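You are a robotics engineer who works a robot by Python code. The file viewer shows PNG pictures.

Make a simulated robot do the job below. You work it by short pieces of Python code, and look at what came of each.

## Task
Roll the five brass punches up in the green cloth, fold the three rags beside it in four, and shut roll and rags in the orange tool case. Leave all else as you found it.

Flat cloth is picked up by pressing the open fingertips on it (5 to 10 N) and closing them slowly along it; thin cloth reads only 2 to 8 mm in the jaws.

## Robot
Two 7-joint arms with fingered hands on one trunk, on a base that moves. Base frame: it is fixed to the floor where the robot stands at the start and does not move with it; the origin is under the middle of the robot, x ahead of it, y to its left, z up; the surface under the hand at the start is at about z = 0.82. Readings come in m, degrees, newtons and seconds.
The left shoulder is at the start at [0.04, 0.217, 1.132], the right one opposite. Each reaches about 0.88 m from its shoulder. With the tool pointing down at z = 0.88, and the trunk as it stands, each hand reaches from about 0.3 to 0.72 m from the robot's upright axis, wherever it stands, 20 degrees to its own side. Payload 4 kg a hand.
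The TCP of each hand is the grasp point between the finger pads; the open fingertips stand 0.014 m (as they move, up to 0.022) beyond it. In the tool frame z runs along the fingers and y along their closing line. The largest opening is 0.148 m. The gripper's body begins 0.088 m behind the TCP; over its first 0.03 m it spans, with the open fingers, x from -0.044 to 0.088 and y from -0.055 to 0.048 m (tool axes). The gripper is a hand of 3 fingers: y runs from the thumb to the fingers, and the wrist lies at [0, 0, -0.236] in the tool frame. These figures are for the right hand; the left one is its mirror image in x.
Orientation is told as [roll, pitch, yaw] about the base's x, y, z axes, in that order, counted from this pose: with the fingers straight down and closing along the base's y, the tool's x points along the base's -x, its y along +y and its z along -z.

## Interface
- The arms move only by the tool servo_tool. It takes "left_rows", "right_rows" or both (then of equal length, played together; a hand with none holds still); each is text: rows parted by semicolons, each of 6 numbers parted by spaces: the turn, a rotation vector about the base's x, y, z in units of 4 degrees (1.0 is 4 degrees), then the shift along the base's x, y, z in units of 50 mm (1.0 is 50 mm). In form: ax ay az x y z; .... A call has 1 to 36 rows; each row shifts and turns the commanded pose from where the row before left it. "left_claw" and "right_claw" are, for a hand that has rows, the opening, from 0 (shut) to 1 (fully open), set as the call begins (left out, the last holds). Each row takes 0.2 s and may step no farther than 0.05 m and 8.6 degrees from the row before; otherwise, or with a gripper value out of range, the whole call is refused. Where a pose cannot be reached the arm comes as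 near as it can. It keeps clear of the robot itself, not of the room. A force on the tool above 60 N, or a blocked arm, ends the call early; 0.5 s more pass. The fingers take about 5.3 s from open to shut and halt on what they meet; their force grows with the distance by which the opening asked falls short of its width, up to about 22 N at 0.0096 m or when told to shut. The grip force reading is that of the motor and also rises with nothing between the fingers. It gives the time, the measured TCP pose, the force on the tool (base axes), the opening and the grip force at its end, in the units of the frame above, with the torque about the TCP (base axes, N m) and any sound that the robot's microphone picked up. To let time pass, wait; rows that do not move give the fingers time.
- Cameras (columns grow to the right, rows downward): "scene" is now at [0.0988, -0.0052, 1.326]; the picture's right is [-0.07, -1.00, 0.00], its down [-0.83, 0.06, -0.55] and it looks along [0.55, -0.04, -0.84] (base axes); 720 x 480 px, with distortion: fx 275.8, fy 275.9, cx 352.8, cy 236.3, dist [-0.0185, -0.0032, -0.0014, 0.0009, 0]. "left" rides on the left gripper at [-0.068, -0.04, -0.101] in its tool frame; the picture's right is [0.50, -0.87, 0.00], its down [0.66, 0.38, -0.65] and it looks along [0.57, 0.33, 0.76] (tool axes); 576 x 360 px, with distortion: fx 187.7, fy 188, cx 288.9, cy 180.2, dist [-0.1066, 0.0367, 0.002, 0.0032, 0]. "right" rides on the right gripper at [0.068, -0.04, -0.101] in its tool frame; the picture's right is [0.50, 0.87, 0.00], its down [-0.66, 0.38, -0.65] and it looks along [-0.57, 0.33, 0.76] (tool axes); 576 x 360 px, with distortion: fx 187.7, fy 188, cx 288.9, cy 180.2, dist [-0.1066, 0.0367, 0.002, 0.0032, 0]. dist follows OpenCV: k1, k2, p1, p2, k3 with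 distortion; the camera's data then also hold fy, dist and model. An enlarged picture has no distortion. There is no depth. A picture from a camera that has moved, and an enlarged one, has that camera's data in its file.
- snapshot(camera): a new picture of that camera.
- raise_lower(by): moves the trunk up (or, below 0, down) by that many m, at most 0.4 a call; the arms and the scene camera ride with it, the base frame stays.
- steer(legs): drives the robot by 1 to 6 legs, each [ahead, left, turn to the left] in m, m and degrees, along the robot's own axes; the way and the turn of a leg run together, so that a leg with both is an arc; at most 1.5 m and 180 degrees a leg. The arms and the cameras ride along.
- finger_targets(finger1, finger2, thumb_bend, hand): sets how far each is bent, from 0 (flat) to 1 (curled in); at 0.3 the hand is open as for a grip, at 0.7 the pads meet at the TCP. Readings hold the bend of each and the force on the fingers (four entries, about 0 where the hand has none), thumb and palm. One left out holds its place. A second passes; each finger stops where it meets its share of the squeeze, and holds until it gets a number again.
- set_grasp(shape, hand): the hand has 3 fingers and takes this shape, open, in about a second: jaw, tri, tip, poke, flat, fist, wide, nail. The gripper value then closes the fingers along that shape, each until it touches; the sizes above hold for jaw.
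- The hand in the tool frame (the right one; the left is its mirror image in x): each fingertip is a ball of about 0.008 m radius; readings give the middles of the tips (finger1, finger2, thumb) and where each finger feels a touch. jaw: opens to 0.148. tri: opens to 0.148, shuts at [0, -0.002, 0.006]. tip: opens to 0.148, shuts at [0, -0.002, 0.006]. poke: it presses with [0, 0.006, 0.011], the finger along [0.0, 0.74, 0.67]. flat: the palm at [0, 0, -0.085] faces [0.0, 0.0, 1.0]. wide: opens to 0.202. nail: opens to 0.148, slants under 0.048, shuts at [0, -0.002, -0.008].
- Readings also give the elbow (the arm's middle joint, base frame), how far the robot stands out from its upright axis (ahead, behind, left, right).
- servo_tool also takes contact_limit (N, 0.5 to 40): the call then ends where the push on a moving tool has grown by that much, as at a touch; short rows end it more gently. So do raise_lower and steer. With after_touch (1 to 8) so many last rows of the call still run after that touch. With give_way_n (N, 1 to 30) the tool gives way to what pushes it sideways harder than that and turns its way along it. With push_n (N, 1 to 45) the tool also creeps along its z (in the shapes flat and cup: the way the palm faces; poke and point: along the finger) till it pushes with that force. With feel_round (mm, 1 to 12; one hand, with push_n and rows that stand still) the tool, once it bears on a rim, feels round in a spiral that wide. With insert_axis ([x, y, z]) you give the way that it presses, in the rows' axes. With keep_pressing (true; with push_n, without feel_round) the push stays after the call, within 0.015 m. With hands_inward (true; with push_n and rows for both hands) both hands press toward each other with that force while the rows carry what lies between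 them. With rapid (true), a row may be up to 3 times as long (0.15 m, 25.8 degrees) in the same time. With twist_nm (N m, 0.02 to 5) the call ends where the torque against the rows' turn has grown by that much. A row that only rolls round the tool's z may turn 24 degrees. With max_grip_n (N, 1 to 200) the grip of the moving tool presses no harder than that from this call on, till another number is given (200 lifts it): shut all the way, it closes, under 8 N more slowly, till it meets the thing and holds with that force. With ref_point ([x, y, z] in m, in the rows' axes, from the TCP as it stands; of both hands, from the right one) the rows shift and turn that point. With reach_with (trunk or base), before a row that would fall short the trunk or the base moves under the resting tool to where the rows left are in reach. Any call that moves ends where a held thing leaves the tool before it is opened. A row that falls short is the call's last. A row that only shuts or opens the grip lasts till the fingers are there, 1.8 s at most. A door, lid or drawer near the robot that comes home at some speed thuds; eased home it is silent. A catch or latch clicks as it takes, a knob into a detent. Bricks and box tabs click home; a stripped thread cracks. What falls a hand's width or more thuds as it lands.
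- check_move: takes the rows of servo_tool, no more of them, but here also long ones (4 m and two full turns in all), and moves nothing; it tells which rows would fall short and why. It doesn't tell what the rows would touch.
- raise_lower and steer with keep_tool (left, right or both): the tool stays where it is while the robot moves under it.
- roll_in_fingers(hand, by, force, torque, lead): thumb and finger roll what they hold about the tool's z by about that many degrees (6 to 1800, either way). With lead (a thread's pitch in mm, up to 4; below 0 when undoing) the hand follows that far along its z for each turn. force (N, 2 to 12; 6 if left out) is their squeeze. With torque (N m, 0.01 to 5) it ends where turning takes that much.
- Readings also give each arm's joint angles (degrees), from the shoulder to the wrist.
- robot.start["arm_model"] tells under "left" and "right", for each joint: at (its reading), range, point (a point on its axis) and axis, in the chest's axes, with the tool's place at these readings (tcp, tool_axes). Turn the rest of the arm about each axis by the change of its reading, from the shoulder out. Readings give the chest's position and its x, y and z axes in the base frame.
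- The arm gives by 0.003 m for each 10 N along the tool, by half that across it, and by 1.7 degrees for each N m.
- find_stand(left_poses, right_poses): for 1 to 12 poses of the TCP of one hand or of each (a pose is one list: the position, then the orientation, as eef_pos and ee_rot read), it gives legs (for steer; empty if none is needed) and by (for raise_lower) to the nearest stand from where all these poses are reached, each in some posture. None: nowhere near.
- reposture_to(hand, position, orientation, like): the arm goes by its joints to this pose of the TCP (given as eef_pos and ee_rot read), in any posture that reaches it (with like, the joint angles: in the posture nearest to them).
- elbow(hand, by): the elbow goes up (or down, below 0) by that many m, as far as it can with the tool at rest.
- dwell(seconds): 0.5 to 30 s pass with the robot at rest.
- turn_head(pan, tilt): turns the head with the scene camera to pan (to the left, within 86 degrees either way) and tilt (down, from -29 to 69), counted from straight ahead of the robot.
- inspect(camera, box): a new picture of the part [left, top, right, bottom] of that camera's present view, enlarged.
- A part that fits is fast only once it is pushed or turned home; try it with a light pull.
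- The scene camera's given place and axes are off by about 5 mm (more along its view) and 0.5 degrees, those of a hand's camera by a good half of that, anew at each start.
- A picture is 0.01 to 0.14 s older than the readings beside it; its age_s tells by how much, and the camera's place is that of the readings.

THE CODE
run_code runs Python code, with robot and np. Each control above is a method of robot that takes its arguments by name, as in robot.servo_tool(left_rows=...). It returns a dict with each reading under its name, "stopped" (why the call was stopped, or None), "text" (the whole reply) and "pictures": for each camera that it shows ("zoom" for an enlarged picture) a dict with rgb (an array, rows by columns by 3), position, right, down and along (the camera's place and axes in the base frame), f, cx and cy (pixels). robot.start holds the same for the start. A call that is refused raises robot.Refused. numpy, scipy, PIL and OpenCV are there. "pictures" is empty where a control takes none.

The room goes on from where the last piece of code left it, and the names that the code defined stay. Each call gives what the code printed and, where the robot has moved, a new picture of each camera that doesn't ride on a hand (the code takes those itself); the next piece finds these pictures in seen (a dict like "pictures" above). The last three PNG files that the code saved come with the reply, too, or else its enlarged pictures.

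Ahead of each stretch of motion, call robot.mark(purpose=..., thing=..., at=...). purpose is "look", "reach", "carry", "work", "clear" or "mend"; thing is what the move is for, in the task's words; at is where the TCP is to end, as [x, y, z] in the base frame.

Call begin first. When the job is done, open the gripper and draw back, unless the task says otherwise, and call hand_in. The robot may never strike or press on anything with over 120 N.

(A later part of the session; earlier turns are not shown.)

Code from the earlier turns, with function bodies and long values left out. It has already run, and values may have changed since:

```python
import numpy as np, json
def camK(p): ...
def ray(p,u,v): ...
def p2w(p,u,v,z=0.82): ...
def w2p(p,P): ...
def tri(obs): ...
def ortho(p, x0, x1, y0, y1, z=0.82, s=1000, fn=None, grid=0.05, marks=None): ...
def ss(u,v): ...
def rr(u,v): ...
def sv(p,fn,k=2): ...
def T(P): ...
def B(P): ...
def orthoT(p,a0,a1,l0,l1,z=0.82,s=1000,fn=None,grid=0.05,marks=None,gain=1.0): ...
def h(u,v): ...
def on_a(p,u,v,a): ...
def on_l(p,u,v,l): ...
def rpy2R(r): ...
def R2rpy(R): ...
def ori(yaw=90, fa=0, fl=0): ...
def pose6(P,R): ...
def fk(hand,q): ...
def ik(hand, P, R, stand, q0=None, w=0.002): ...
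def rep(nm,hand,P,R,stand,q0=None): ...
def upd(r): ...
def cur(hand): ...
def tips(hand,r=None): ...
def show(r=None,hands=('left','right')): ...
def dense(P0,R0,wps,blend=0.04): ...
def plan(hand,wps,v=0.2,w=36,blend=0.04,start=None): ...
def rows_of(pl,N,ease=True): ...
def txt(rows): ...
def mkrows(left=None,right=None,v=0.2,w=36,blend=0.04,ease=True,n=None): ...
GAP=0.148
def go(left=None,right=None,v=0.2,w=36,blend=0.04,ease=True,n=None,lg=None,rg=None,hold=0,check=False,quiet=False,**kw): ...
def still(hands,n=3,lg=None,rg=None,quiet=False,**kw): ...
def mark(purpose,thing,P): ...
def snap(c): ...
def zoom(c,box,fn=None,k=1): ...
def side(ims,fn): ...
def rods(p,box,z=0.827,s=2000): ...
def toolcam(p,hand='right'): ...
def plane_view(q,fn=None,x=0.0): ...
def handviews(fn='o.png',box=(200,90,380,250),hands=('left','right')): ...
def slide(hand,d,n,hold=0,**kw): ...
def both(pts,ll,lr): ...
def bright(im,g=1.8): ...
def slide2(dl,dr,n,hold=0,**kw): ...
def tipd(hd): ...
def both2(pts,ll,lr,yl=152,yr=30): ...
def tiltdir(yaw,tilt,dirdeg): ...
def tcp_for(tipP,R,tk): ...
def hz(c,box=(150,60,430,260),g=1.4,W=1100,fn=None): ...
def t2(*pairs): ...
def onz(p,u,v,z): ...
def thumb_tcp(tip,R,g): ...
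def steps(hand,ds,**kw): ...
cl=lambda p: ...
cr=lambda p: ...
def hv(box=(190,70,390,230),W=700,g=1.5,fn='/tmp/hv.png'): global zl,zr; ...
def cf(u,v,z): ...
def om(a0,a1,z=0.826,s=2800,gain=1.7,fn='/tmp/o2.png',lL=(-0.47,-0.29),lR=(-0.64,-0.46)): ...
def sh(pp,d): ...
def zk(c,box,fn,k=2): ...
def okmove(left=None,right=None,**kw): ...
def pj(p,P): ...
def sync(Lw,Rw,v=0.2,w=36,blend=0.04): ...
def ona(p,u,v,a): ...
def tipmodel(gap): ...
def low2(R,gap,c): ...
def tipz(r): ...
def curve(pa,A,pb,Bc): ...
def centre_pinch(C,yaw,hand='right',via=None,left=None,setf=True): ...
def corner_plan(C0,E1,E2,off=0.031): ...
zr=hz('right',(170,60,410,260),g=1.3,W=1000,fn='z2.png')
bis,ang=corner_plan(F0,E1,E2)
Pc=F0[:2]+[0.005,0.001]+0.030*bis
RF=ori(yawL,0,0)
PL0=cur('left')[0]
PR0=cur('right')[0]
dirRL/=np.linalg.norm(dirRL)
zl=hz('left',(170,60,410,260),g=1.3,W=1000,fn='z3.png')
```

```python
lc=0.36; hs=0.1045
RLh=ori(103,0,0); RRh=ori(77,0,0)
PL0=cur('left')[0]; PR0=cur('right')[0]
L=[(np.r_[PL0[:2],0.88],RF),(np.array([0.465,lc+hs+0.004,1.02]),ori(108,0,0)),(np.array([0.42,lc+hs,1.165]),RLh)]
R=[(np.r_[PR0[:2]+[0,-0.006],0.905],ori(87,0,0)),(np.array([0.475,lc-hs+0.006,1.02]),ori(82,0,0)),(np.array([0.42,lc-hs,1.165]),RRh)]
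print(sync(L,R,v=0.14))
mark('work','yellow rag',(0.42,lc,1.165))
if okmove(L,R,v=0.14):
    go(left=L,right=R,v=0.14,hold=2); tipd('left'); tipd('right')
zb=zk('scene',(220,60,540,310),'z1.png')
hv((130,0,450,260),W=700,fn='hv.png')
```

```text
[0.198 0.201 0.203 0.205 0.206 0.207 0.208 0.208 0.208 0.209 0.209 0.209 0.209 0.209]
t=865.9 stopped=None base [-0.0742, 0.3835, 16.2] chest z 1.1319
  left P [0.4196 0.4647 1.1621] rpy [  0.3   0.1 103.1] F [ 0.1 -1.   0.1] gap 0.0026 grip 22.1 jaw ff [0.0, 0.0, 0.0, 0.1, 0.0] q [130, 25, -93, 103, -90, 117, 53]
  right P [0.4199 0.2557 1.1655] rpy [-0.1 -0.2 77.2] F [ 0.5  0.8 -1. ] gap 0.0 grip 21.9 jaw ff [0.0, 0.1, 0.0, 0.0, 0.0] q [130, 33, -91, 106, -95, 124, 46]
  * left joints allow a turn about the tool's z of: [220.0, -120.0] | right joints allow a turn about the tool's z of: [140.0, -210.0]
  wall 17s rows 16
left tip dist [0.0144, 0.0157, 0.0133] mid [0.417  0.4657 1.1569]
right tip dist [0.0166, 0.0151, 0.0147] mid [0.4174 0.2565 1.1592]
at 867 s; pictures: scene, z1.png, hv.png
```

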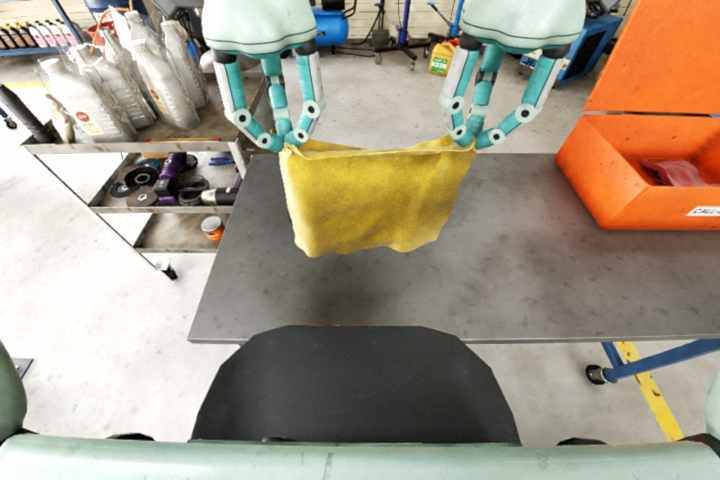

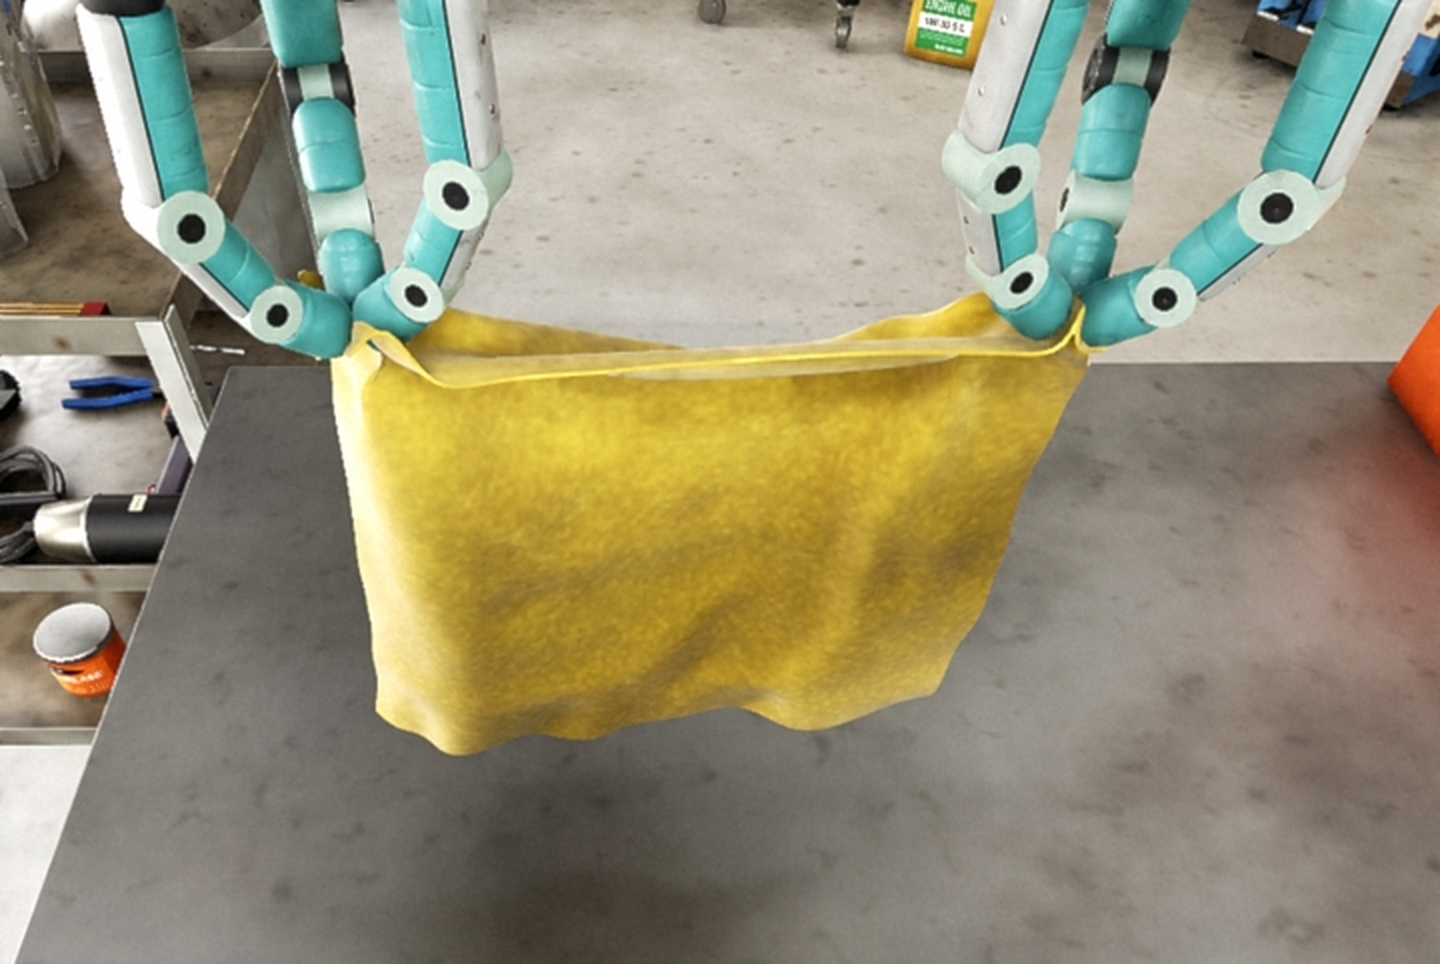

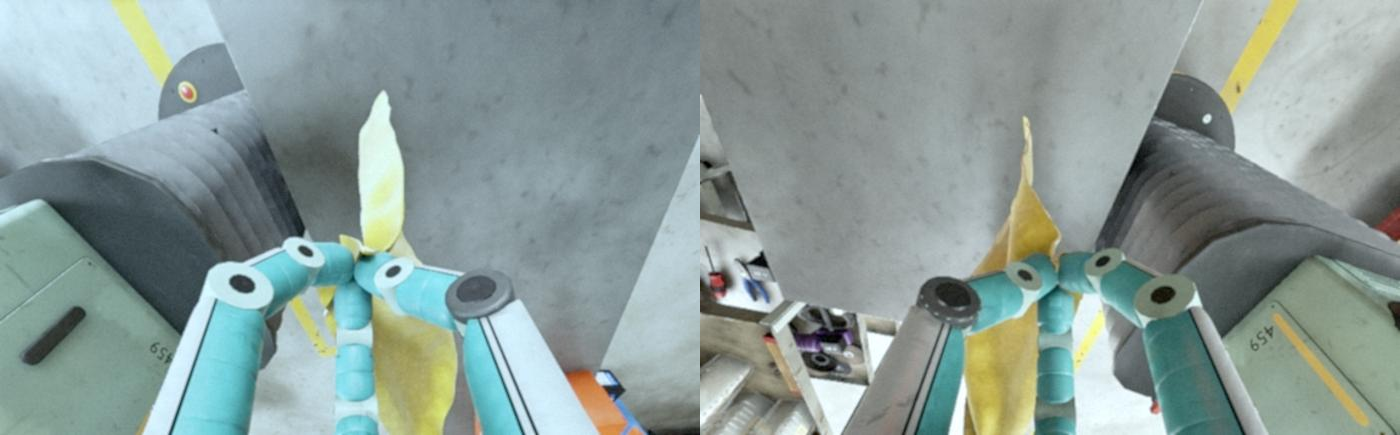

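```python
zs=sh(zb,[0,0.006,0])
print('BL',t2((zs,(377,708)),(zl,(385,92))))
print('BR',t2((zs,(935,692)),(zr,(326,117))))
for uv in ((455,755),(590,738),(740,708),(805,730)): print(onz(zs,*uv,0.885))
a=hz('left',(255,40,345,170),g=1.1,W=600,fn='z2.png')
b=hz('right',(230,55,320,185),g=1.2,W=600,fn='z3.png')
```

```text
BL (array([0.4621, 0.5075, 0.9018]), [0.0073, 0.0073])
BR (array([0.4536, 0.2354, 0.9202]), [0.0012, 0.0012])
[0.4401 0.4742 0.885 ]
[0.4503 0.4052 0.885 ]
[0.4692 0.3261 0.885 ]
[0.4549 0.2933 0.885 ]
at 869 s; pictures: z2.png, z3.png
```

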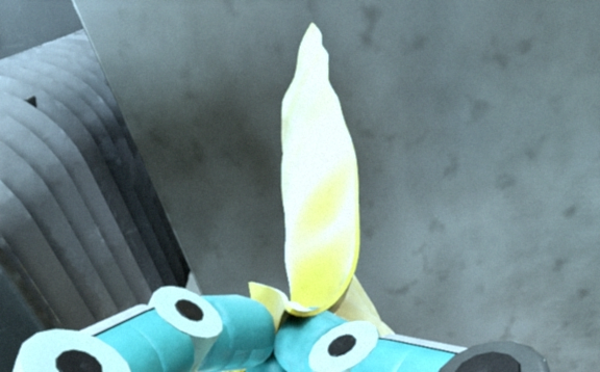

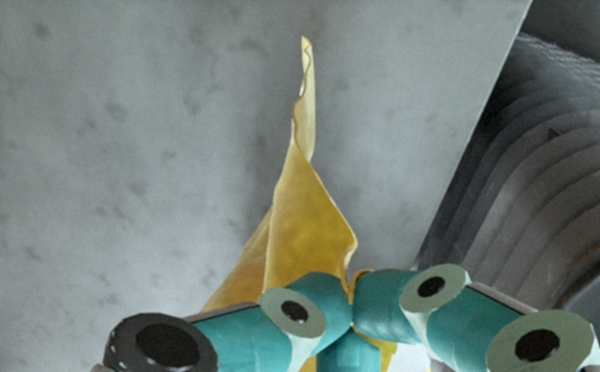

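```python
prof=[(0.415,1.10),(0.455,1.072),(0.52,1.04),(0.595,0.98),(0.65,0.935)]
L=[(np.array([a,lc+hs,z]),RLh) for a,z in prof]; R=[(np.array([a,lc-hs,z]),RRh) for a,z in prof]
mark('work','yellow rag',(0.65,lc,0.935))
if okmove(L,R,v=0.13):
    go(left=L,right=R,v=0.13,blend=0.02); tipd('left'); tipd('right')
zb=zk('scene',(260,130,480,300),'z1.png')
orthoT(sh(zb,[0,0.006,0]),0.36,0.70,0.16,0.58,z=0.823,s=2600,fn='o.png',grid=0.025)
```

```text
t=872.7 stopped=None base [-0.0742, 0.3835, 16.2] chest z 1.1319
  left P [0.6507 0.4644 0.9347] rpy [ -0.3  -0.3 103.1] F [ 0.6 -1.2  0.6] gap 0.0026 grip 22.1 jaw ff [0.0, 0.0, 0.0, 0.0, 0.0] q [102, 12, -108, 62, -103, 99, 31]
  right P [0.6502 0.2559 0.9343] rpy [ 0.2  0.3 76.7] F [ 0.1  0.2 -0.2] gap 0.0 grip 22.0 jaw ff [0.0, 0.0, 0.0, 0.0, 0.0] q [101, 18, -104, 66, -108, 102, 26]
  * left joints allow a turn about the tool's z of: [200.0, -160.0] | right joints allow a turn about the tool's z of: [150.0, -200.0]
  wall 22s rows 16
left tip dist [0.0144, 0.0157, 0.0133] mid [0.6481 0.4655 0.9295]
right tip dist [0.0153, 0.0139, 0.0147] mid [0.648 0.257 0.928]
at 873 s; pictures: scene, z1.png, o.png
```

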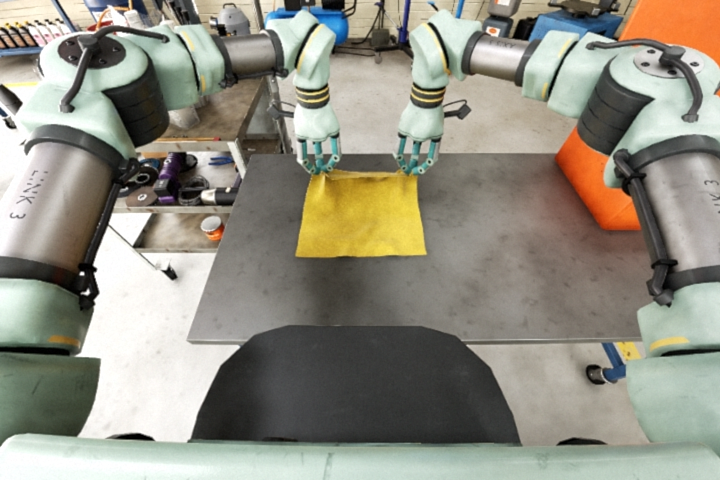

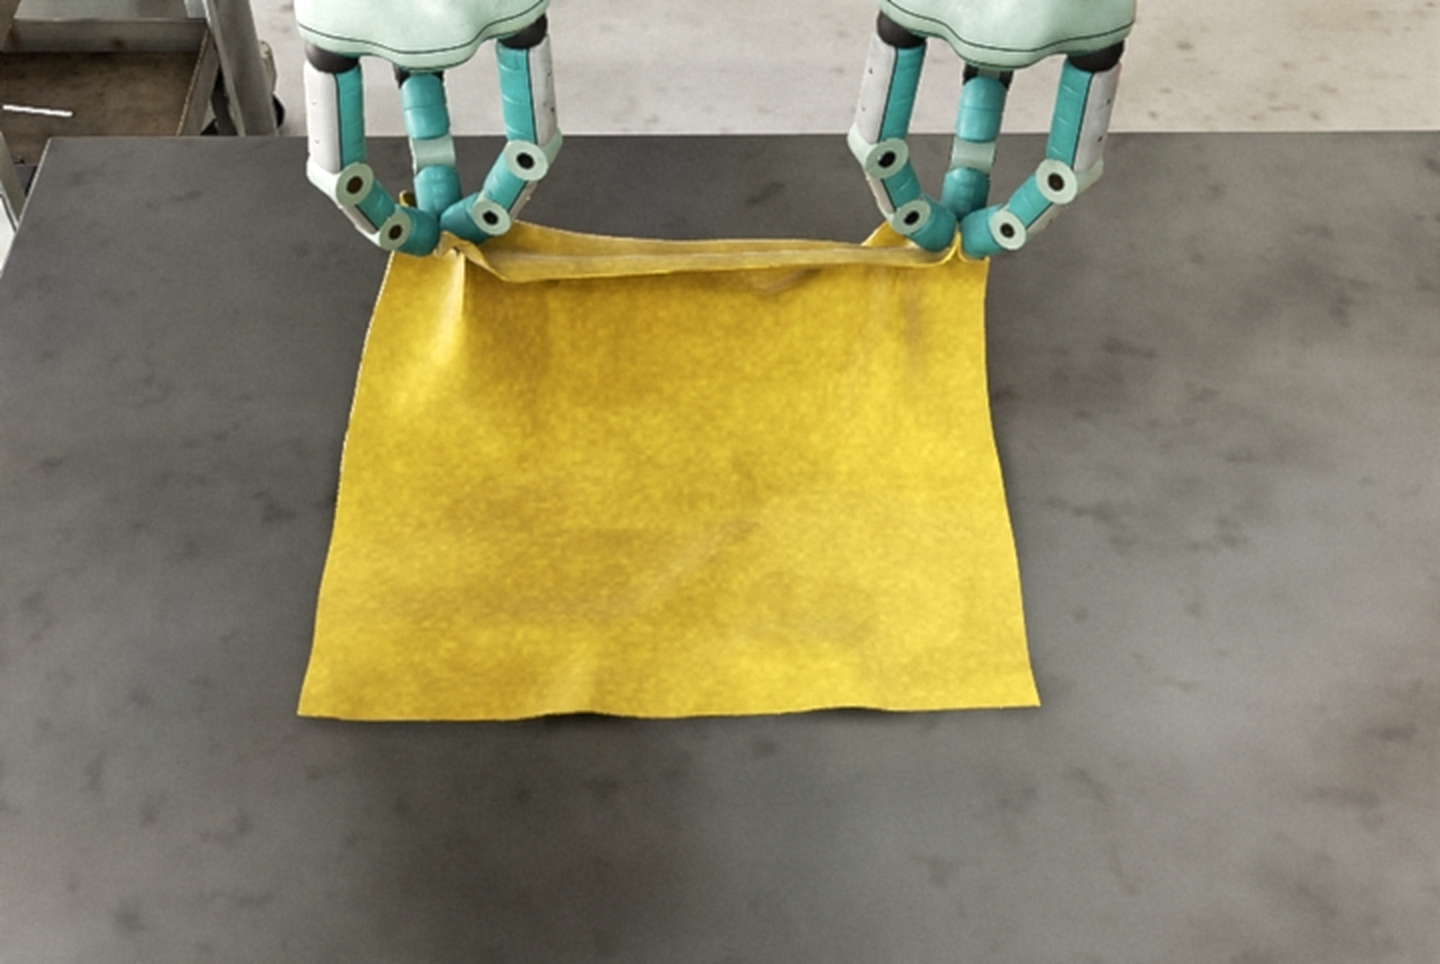

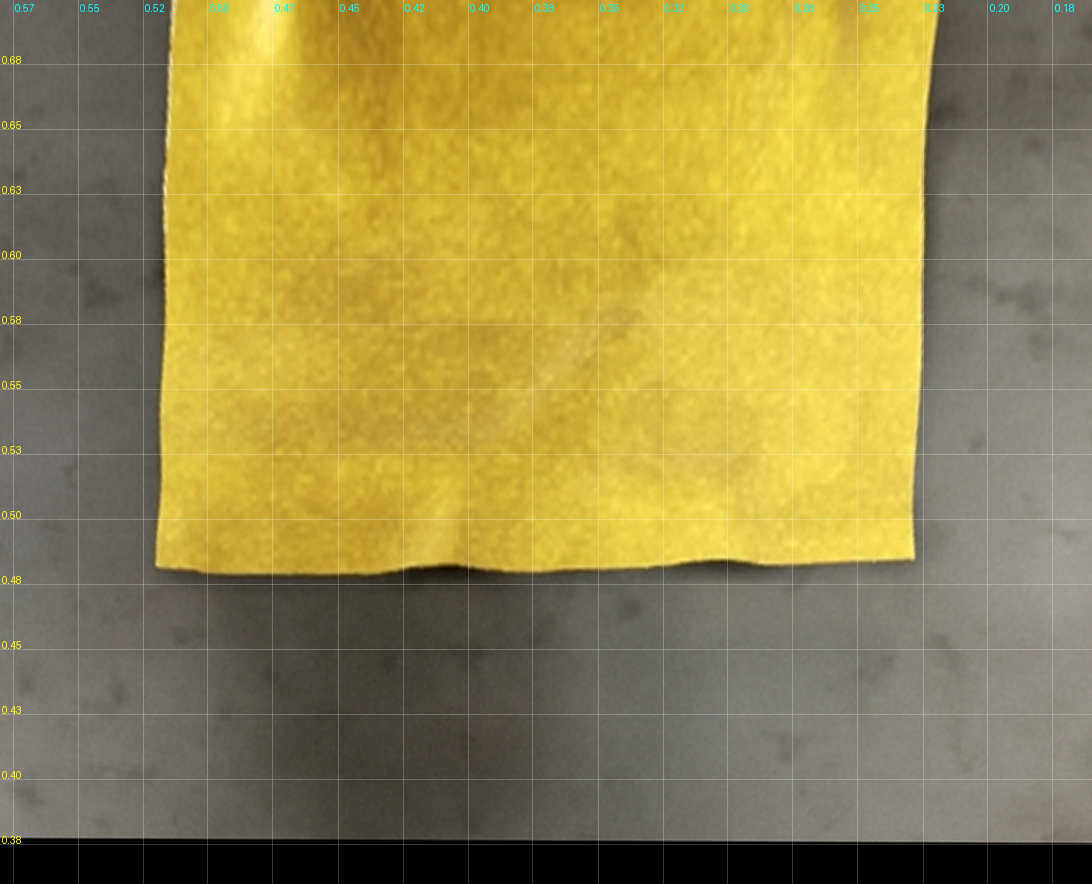

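```python
BL=np.array([0.485,0.520,0]); BR=np.array([0.489,0.228,0])
vv=(BL-BR)/np.linalg.norm(BL-BR); uu=np.array([vv[1],-vv[0],0]); dy=np.degrees(np.arctan2(uu[1],uu[0])); print(dy)
mid=(BL+BR)/2-0.003*vv; hs=0.1045
prof=[(0.13,0.932),(0.08,0.908),(0.047,0.876),(0.032,0.848)]
RL2=ori(103+dy,0,0); RR2=ori(77+dy,0,0)
L=[(mid+s*uu+hs*vv+[0,0,z],RL2) for s,z in prof]; R=[(mid+s*uu-hs*vv+[0,0,z],RR2) for s,z in prof]
print(sync(L,R,v=0.11))
mark('work','yellow rag',mid+0.03*uu+[0,0,0.848])
if okmove(L,R,v=0.11):
    go(left=L,right=R,v=0.11,blend=0.02); tipd('left'); tipd('right')
zb=zk('scene',(270,175,460,285),'z1.png')
hv((150,40,430,270),W=700,fn='hv.png')
```

```text
0.7848246029918887
[0.208 0.208 0.209 0.209 0.209 0.209 0.209 0.209 0.209 0.209]
t=875.1 stopped=None base [-0.0742, 0.3835, 16.2] chest z 1.1319
  left P [0.5168 0.4761 0.8491] rpy [  0.2   0.  103.6] F [1.2 0.4 0.7] gap 0.0026 grip 22.3 jaw ff [0.1, 0.1, 0.0, 0.1, 0.0] q [96, 25, -107, 103, -114, 89, 64]
  right P [0.5201 0.2678 0.8482] rpy [-0.2 -0.2 77.7] F [1.1 0.5 0. ] gap 0.0 grip 21.5 jaw ff [0.0, 0.1, 0.1, 0.1, 0.0] q [93, 30, -103, 104, -118, 93, 58]
  * left joints allow a turn about the tool's z of: [240.0, -140.0] | right joints allow a turn about the tool's z of: [140.0, -230.0]
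  wall 11s rows 10
left tip dist [0.0144, 0.0157, 0.0133] mid [0.5141 0.4771 0.8439]
right tip dist [0.0172, 0.0149, 0.0147] mid [0.5178 0.2683 0.8419]
at 875 s; pictures: scene, z1.png, hv.png
```

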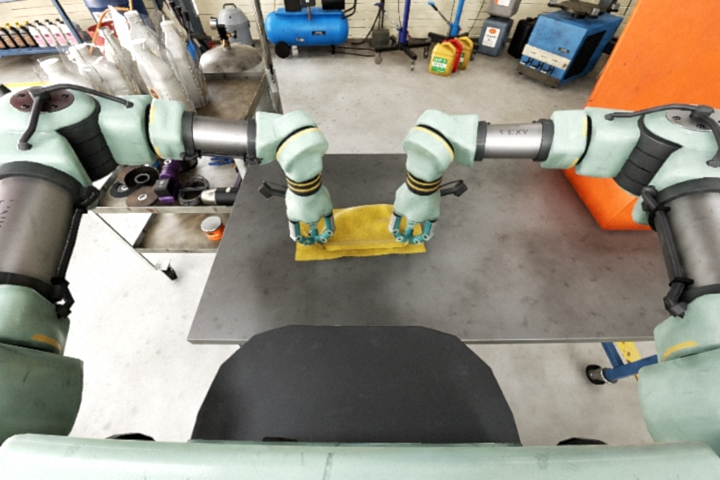

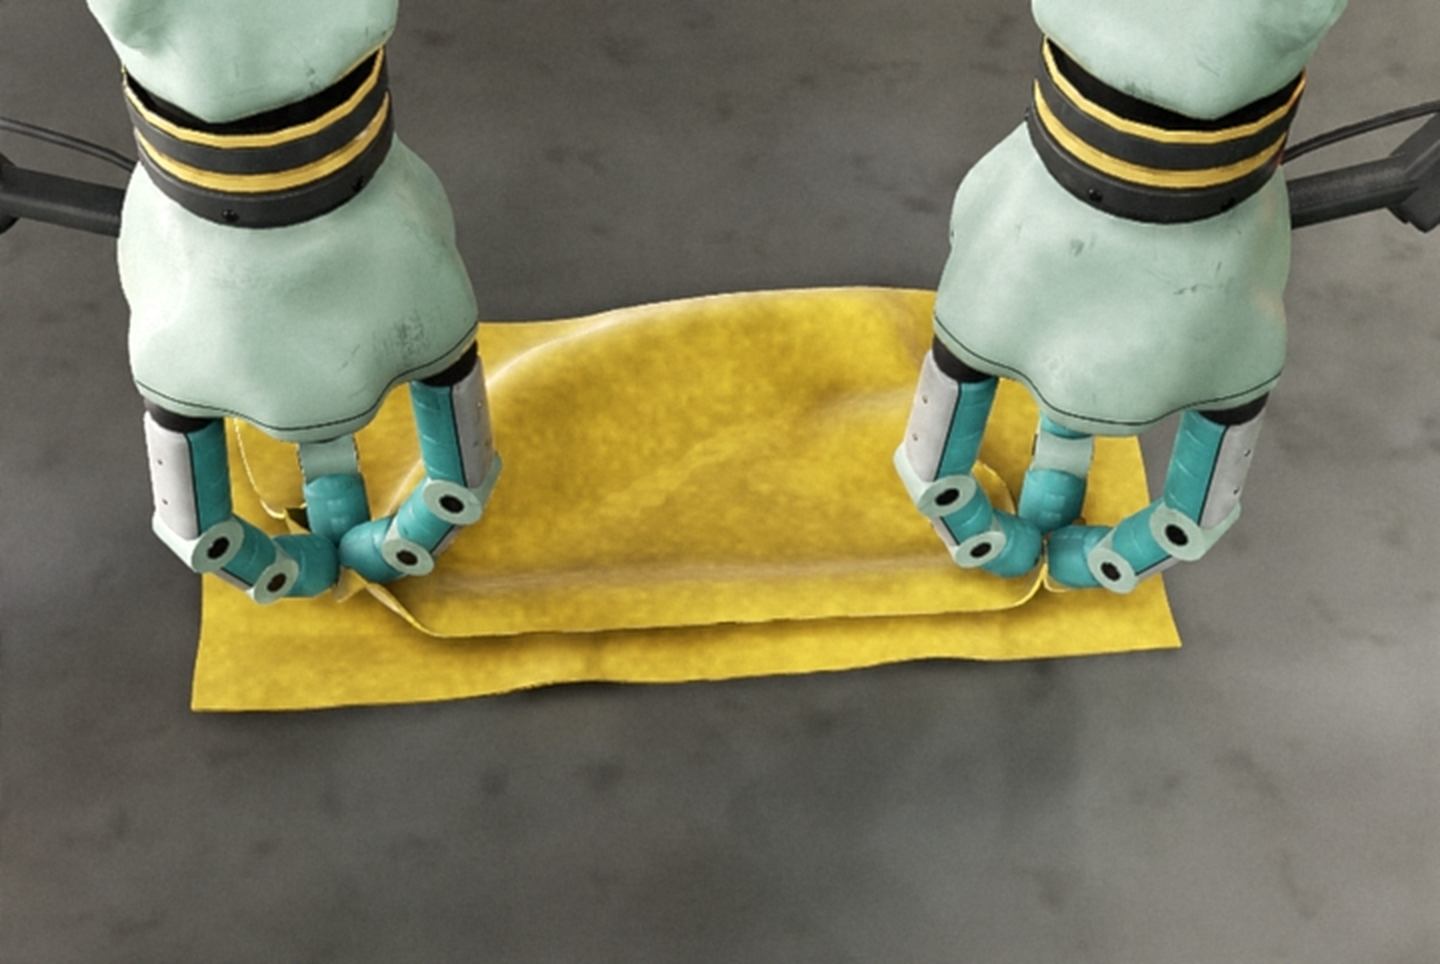

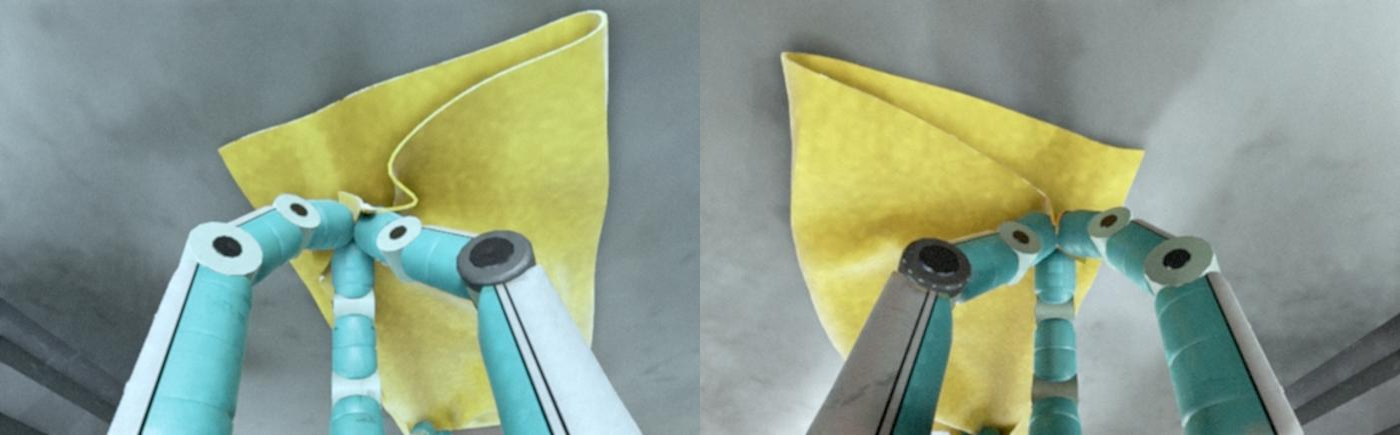

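```python
mark('work','yellow rag',mid+[0,0,0.84])
PL0,_=cur('left'); PR0,_=cur('right')
dl=np.array([-0.70,0.71,0]); dr=np.array([-0.62,-0.78,0])
zsk=0.839
slide2((-0.006,0,zsk+0.001-PL0[2]),(-0.003,0,zsk+0.001-PR0[2]),2,hold=2,left_claw=0.026/GAP,right_claw=0.026/GAP)
PL0,_=cur('left'); PR0,_=cur('right')
L=[(np.r_[(PL0+0.066*dl)[:2],zsk],RL2),(np.r_[(PL0+0.08*dl)[:2],0.87],RL2),(np.array([0.45,0.59,0.95]),ori(100,0,-5))]
R=[(np.r_[(PR0+0.064*dr)[:2],zsk],RR2),(np.r_[(PR0+0.078*dr)[:2],0.87],RR2),(np.array([0.46,0.19,0.95]),ori(65,0,0))]
if okmove(L,R,v=0.09):
    go(left=L,right=R,v=0.09,blend=0.012)
zb=zk('scene',(270,175,460,285),'z1.png')
orthoT(sh(zb,[0,0.006,0]),0.40,0.70,0.16,0.58,z=0.824,s=2600,fn='o.png',grid=0.025)
```

```text
t=876.6 stopped=None base [-0.0742, 0.3835, 16.2] chest z 1.1319
  left P [0.5111 0.4761 0.8392] rpy [  0.2   0.  103.6] F [0.5 0.5 0.4] gap 0.0266 grip 0.0 jaw ff [0.0, 0.1, 0.0, 0.0, 0.0] q [95, 25, -107, 104, -115, 88, 66]
  right P [0.5166 0.2672 0.8394] rpy [-0.1 -0.2 77.7] F [0.6 0.1 0. ] gap 0.0253 grip 0.0 jaw ff [0.0, 0.0, 0.0, 0.0, 0.0] q [92, 30, -103, 105, -119, 92, 59]
  * left joints allow a turn about the tool's z of: [240.0, -140.0] | right joints allow a turn about the tool's z of: [140.0, -230.0]
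t=879.8 stopped=None base [-0.0742, 0.3835, 16.2] chest z 1.1325
  left P [0.4496 0.5902 0.9504] rpy [  0.8   4.9 100.1] F [ 1.3 -0.7  0.9] gap 0.0262 grip 0.1 jaw ff [0.1, 0.1, 0.0, 0.0, 0.0] q [110, 49, -105, 123, -106, 94, 53]
  right P [0.4608 0.1903 0.9506] rpy [ 0.  -0.1 65. ] F [ 0.8  0.1 -0.4] gap 0.0259 grip 0.1 jaw ff [0.1, 0.0, 0.1, 0.0, 0.0] q [106, 45, -100, 120, -112, 103, 66]
  * left joints allow a turn about the tool's z of: [220.0, -120.0] | right joints allow a turn about the tool's z of: [140.0, -240.0]
  wall 8s rows 13
at 880 s; pictures: scene, z1.png, o.png
```

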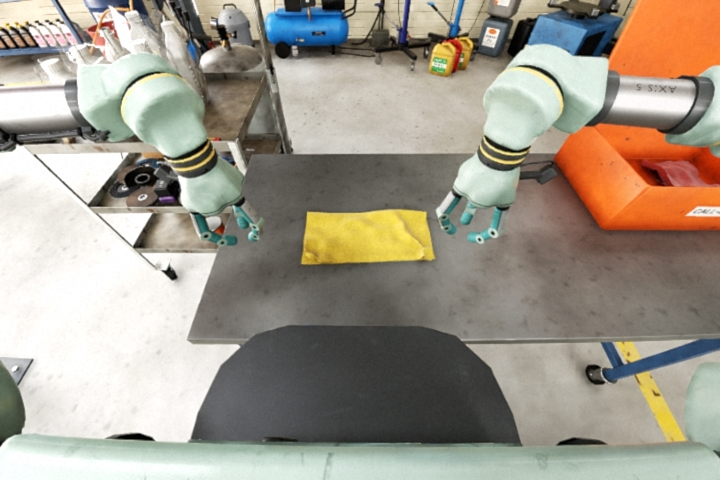

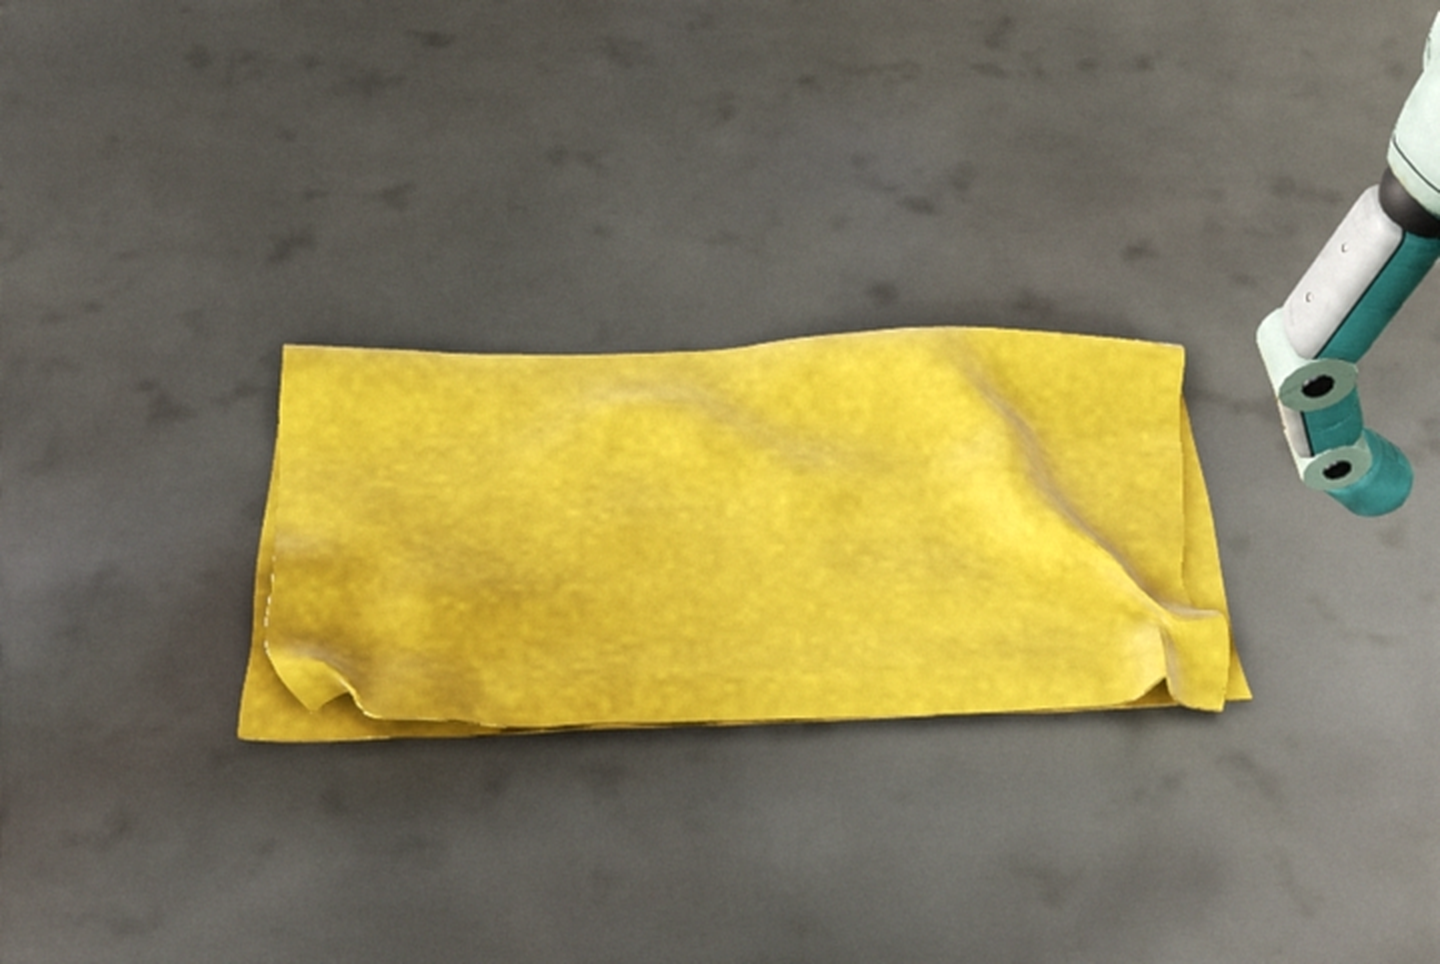

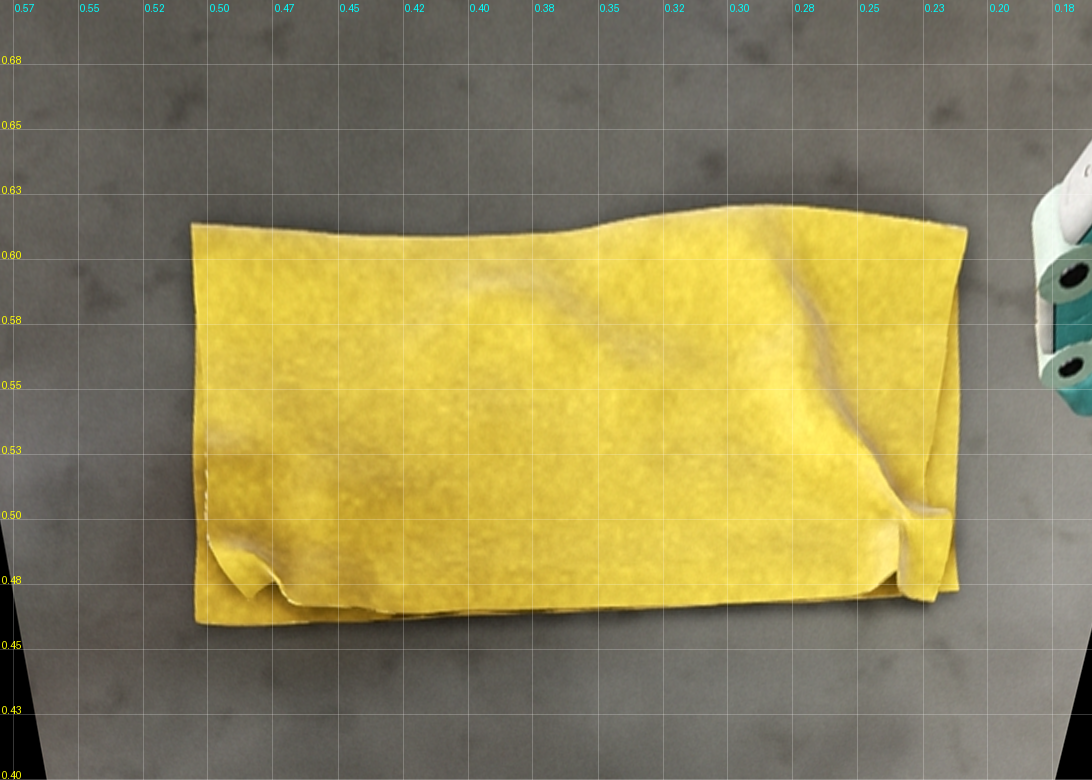

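```python
mark('work','yellow rag',(0.541,0.381,0.836))
centre_pinch((0.541,0.357),1.0)
zb=zk('scene',(270,175,460,285),'z1.png')
z2=hz('right',(130,50,430,260),g=1.2,W=1000,fn='z2.png')
```

```text
t=885.5 stopped=stopped in row 3 (right hand): the force on the tool changed by as much as was asked; the commanded pose now lies on the row's line, as far along as the tool got base [-0.0742, 0.3835, 16.2] chest z 1.1323
  right P [0.5406 0.3794 0.836 ] rpy [-0.2  0.4  1.2] F [0.3 0.  2.7] gap 0.0441 grip 0.0 fingers ff [0.0, 0.0, 0.0, 0.0, 0.0] q [86, 13, -94, 88, -126, 102, 133]
  * right joints allow a turn about the tool's z of: [60.0, -310.0] | stopped in row 3 (right hand): the force on the tool changed by as much as was asked; the commanded pose now lies on the row's line, as far along as the tool got
[[0.5305 0.3845 0.8293]
 [0.5501 0.3839 0.8307]
 [0.5422 0.3263 0.8303]]
t=887.9 stopped=None base [-0.0742, 0.3835, 16.2] chest z 1.1324
  right P [0.5413 0.3791 0.8361] rpy [-0.2  0.2  1.2] F [ 0.6 -1.8  8.4] gap 0.0046 grip 0.1 fingers ff [0.1, 0.1, 0.0, 0.0, 0.0] q [86, 13, -94, 88, -126, 102, 133]
[0.68, 0.69, 0.67]
right tip dist [0.0182, 0.02, 0.0177] mid [0.5404 0.3816 0.8314]
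at 888 s; pictures: scene, z1.png, z2.png
```

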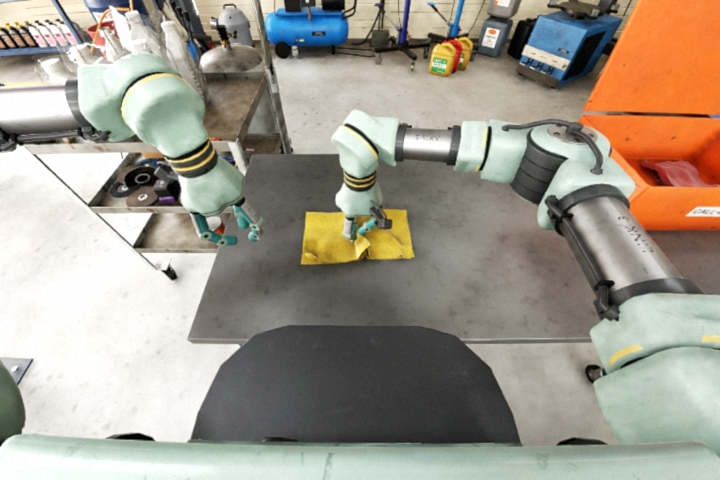

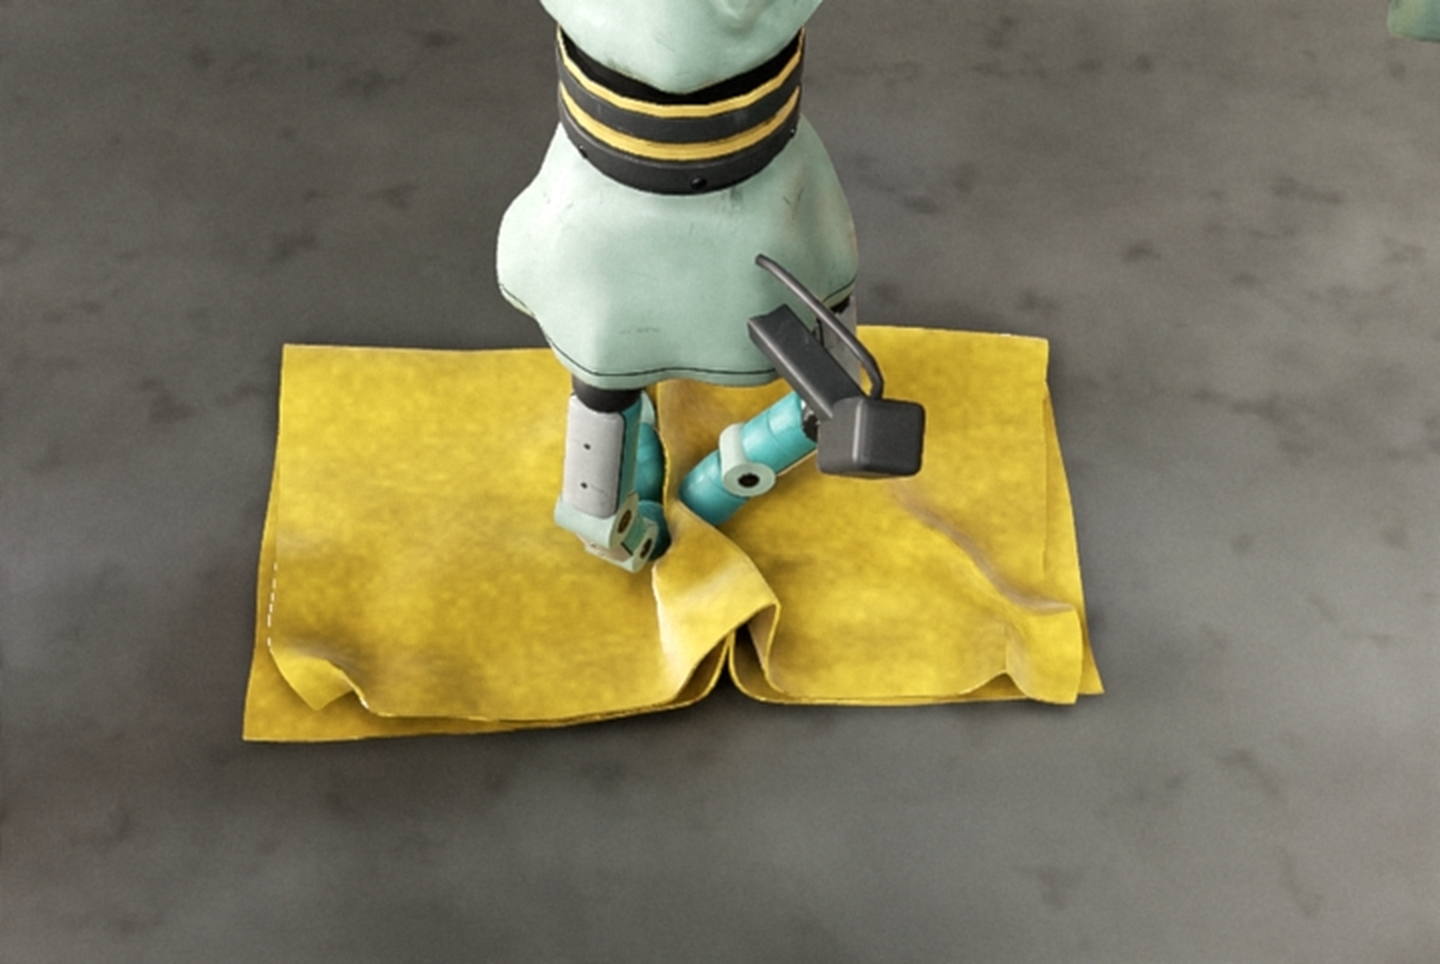

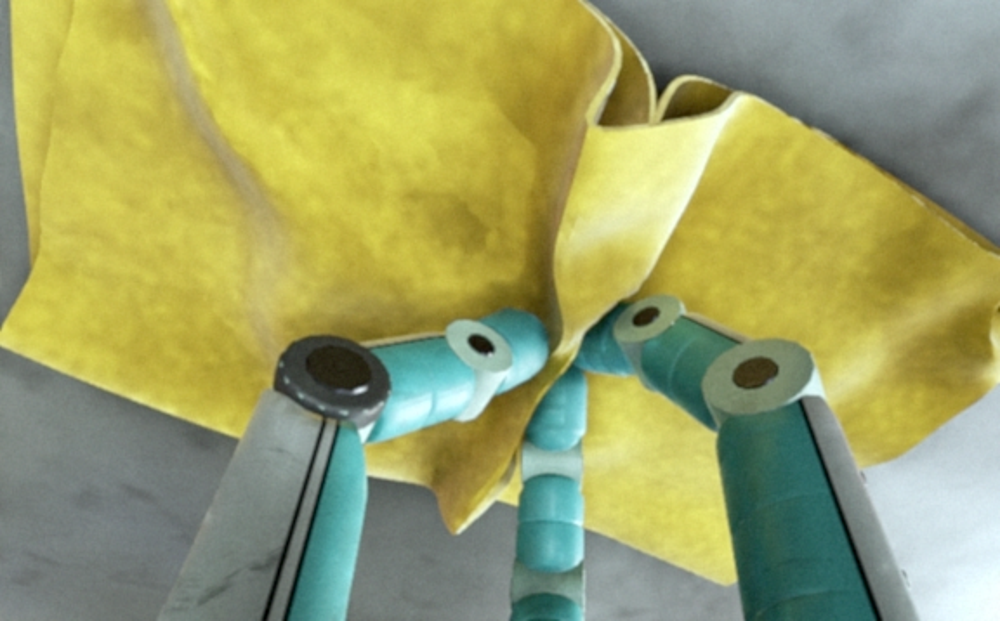

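```python
mark('carry','yellow rag',(0.69,-0.32,0.86))
R0=ori(1,0,0); P0=cur('right')[0]
R=[(P0+[0,0,0.04],R0),(P0+[0.0,-0.01,0.17],ori(6,0,0)),(np.array([0.58,0.17,1.137]),ori(87,8,0))]
if okmove(None,R,v=0.14,w=38):
    r=go(right=R,v=0.14,w=38); tipd('right')
z1=zk('scene',(400,40,620,220),'z1.png')
z2=hz('right',(130,0,430,260),g=1.2,W=900,fn='z2.png')
```

```text
t=893.2 stopped=None base [-0.0742, 0.3835, 16.2] chest z 1.1324
  right P [0.5799 0.17   1.1324] rpy [-7.9 -0.4 86.8] F [ 0.7  0.1 -0.6] gap 0.0039 grip 0.1 fingers ff [0.0, 0.0, 0.1, 0.0, 0.0] q [125, 35, -104, 84, -106, 115, 12]
  * right joints allow a turn about the tool's z of: [190.0, -180.0]
  wall 27s rows 19
right tip dist [0.0183, 0.0184, 0.0176] mid [0.5736 0.1696 1.1258]
at 893 s; pictures: scene, z1.png, z2.png
```

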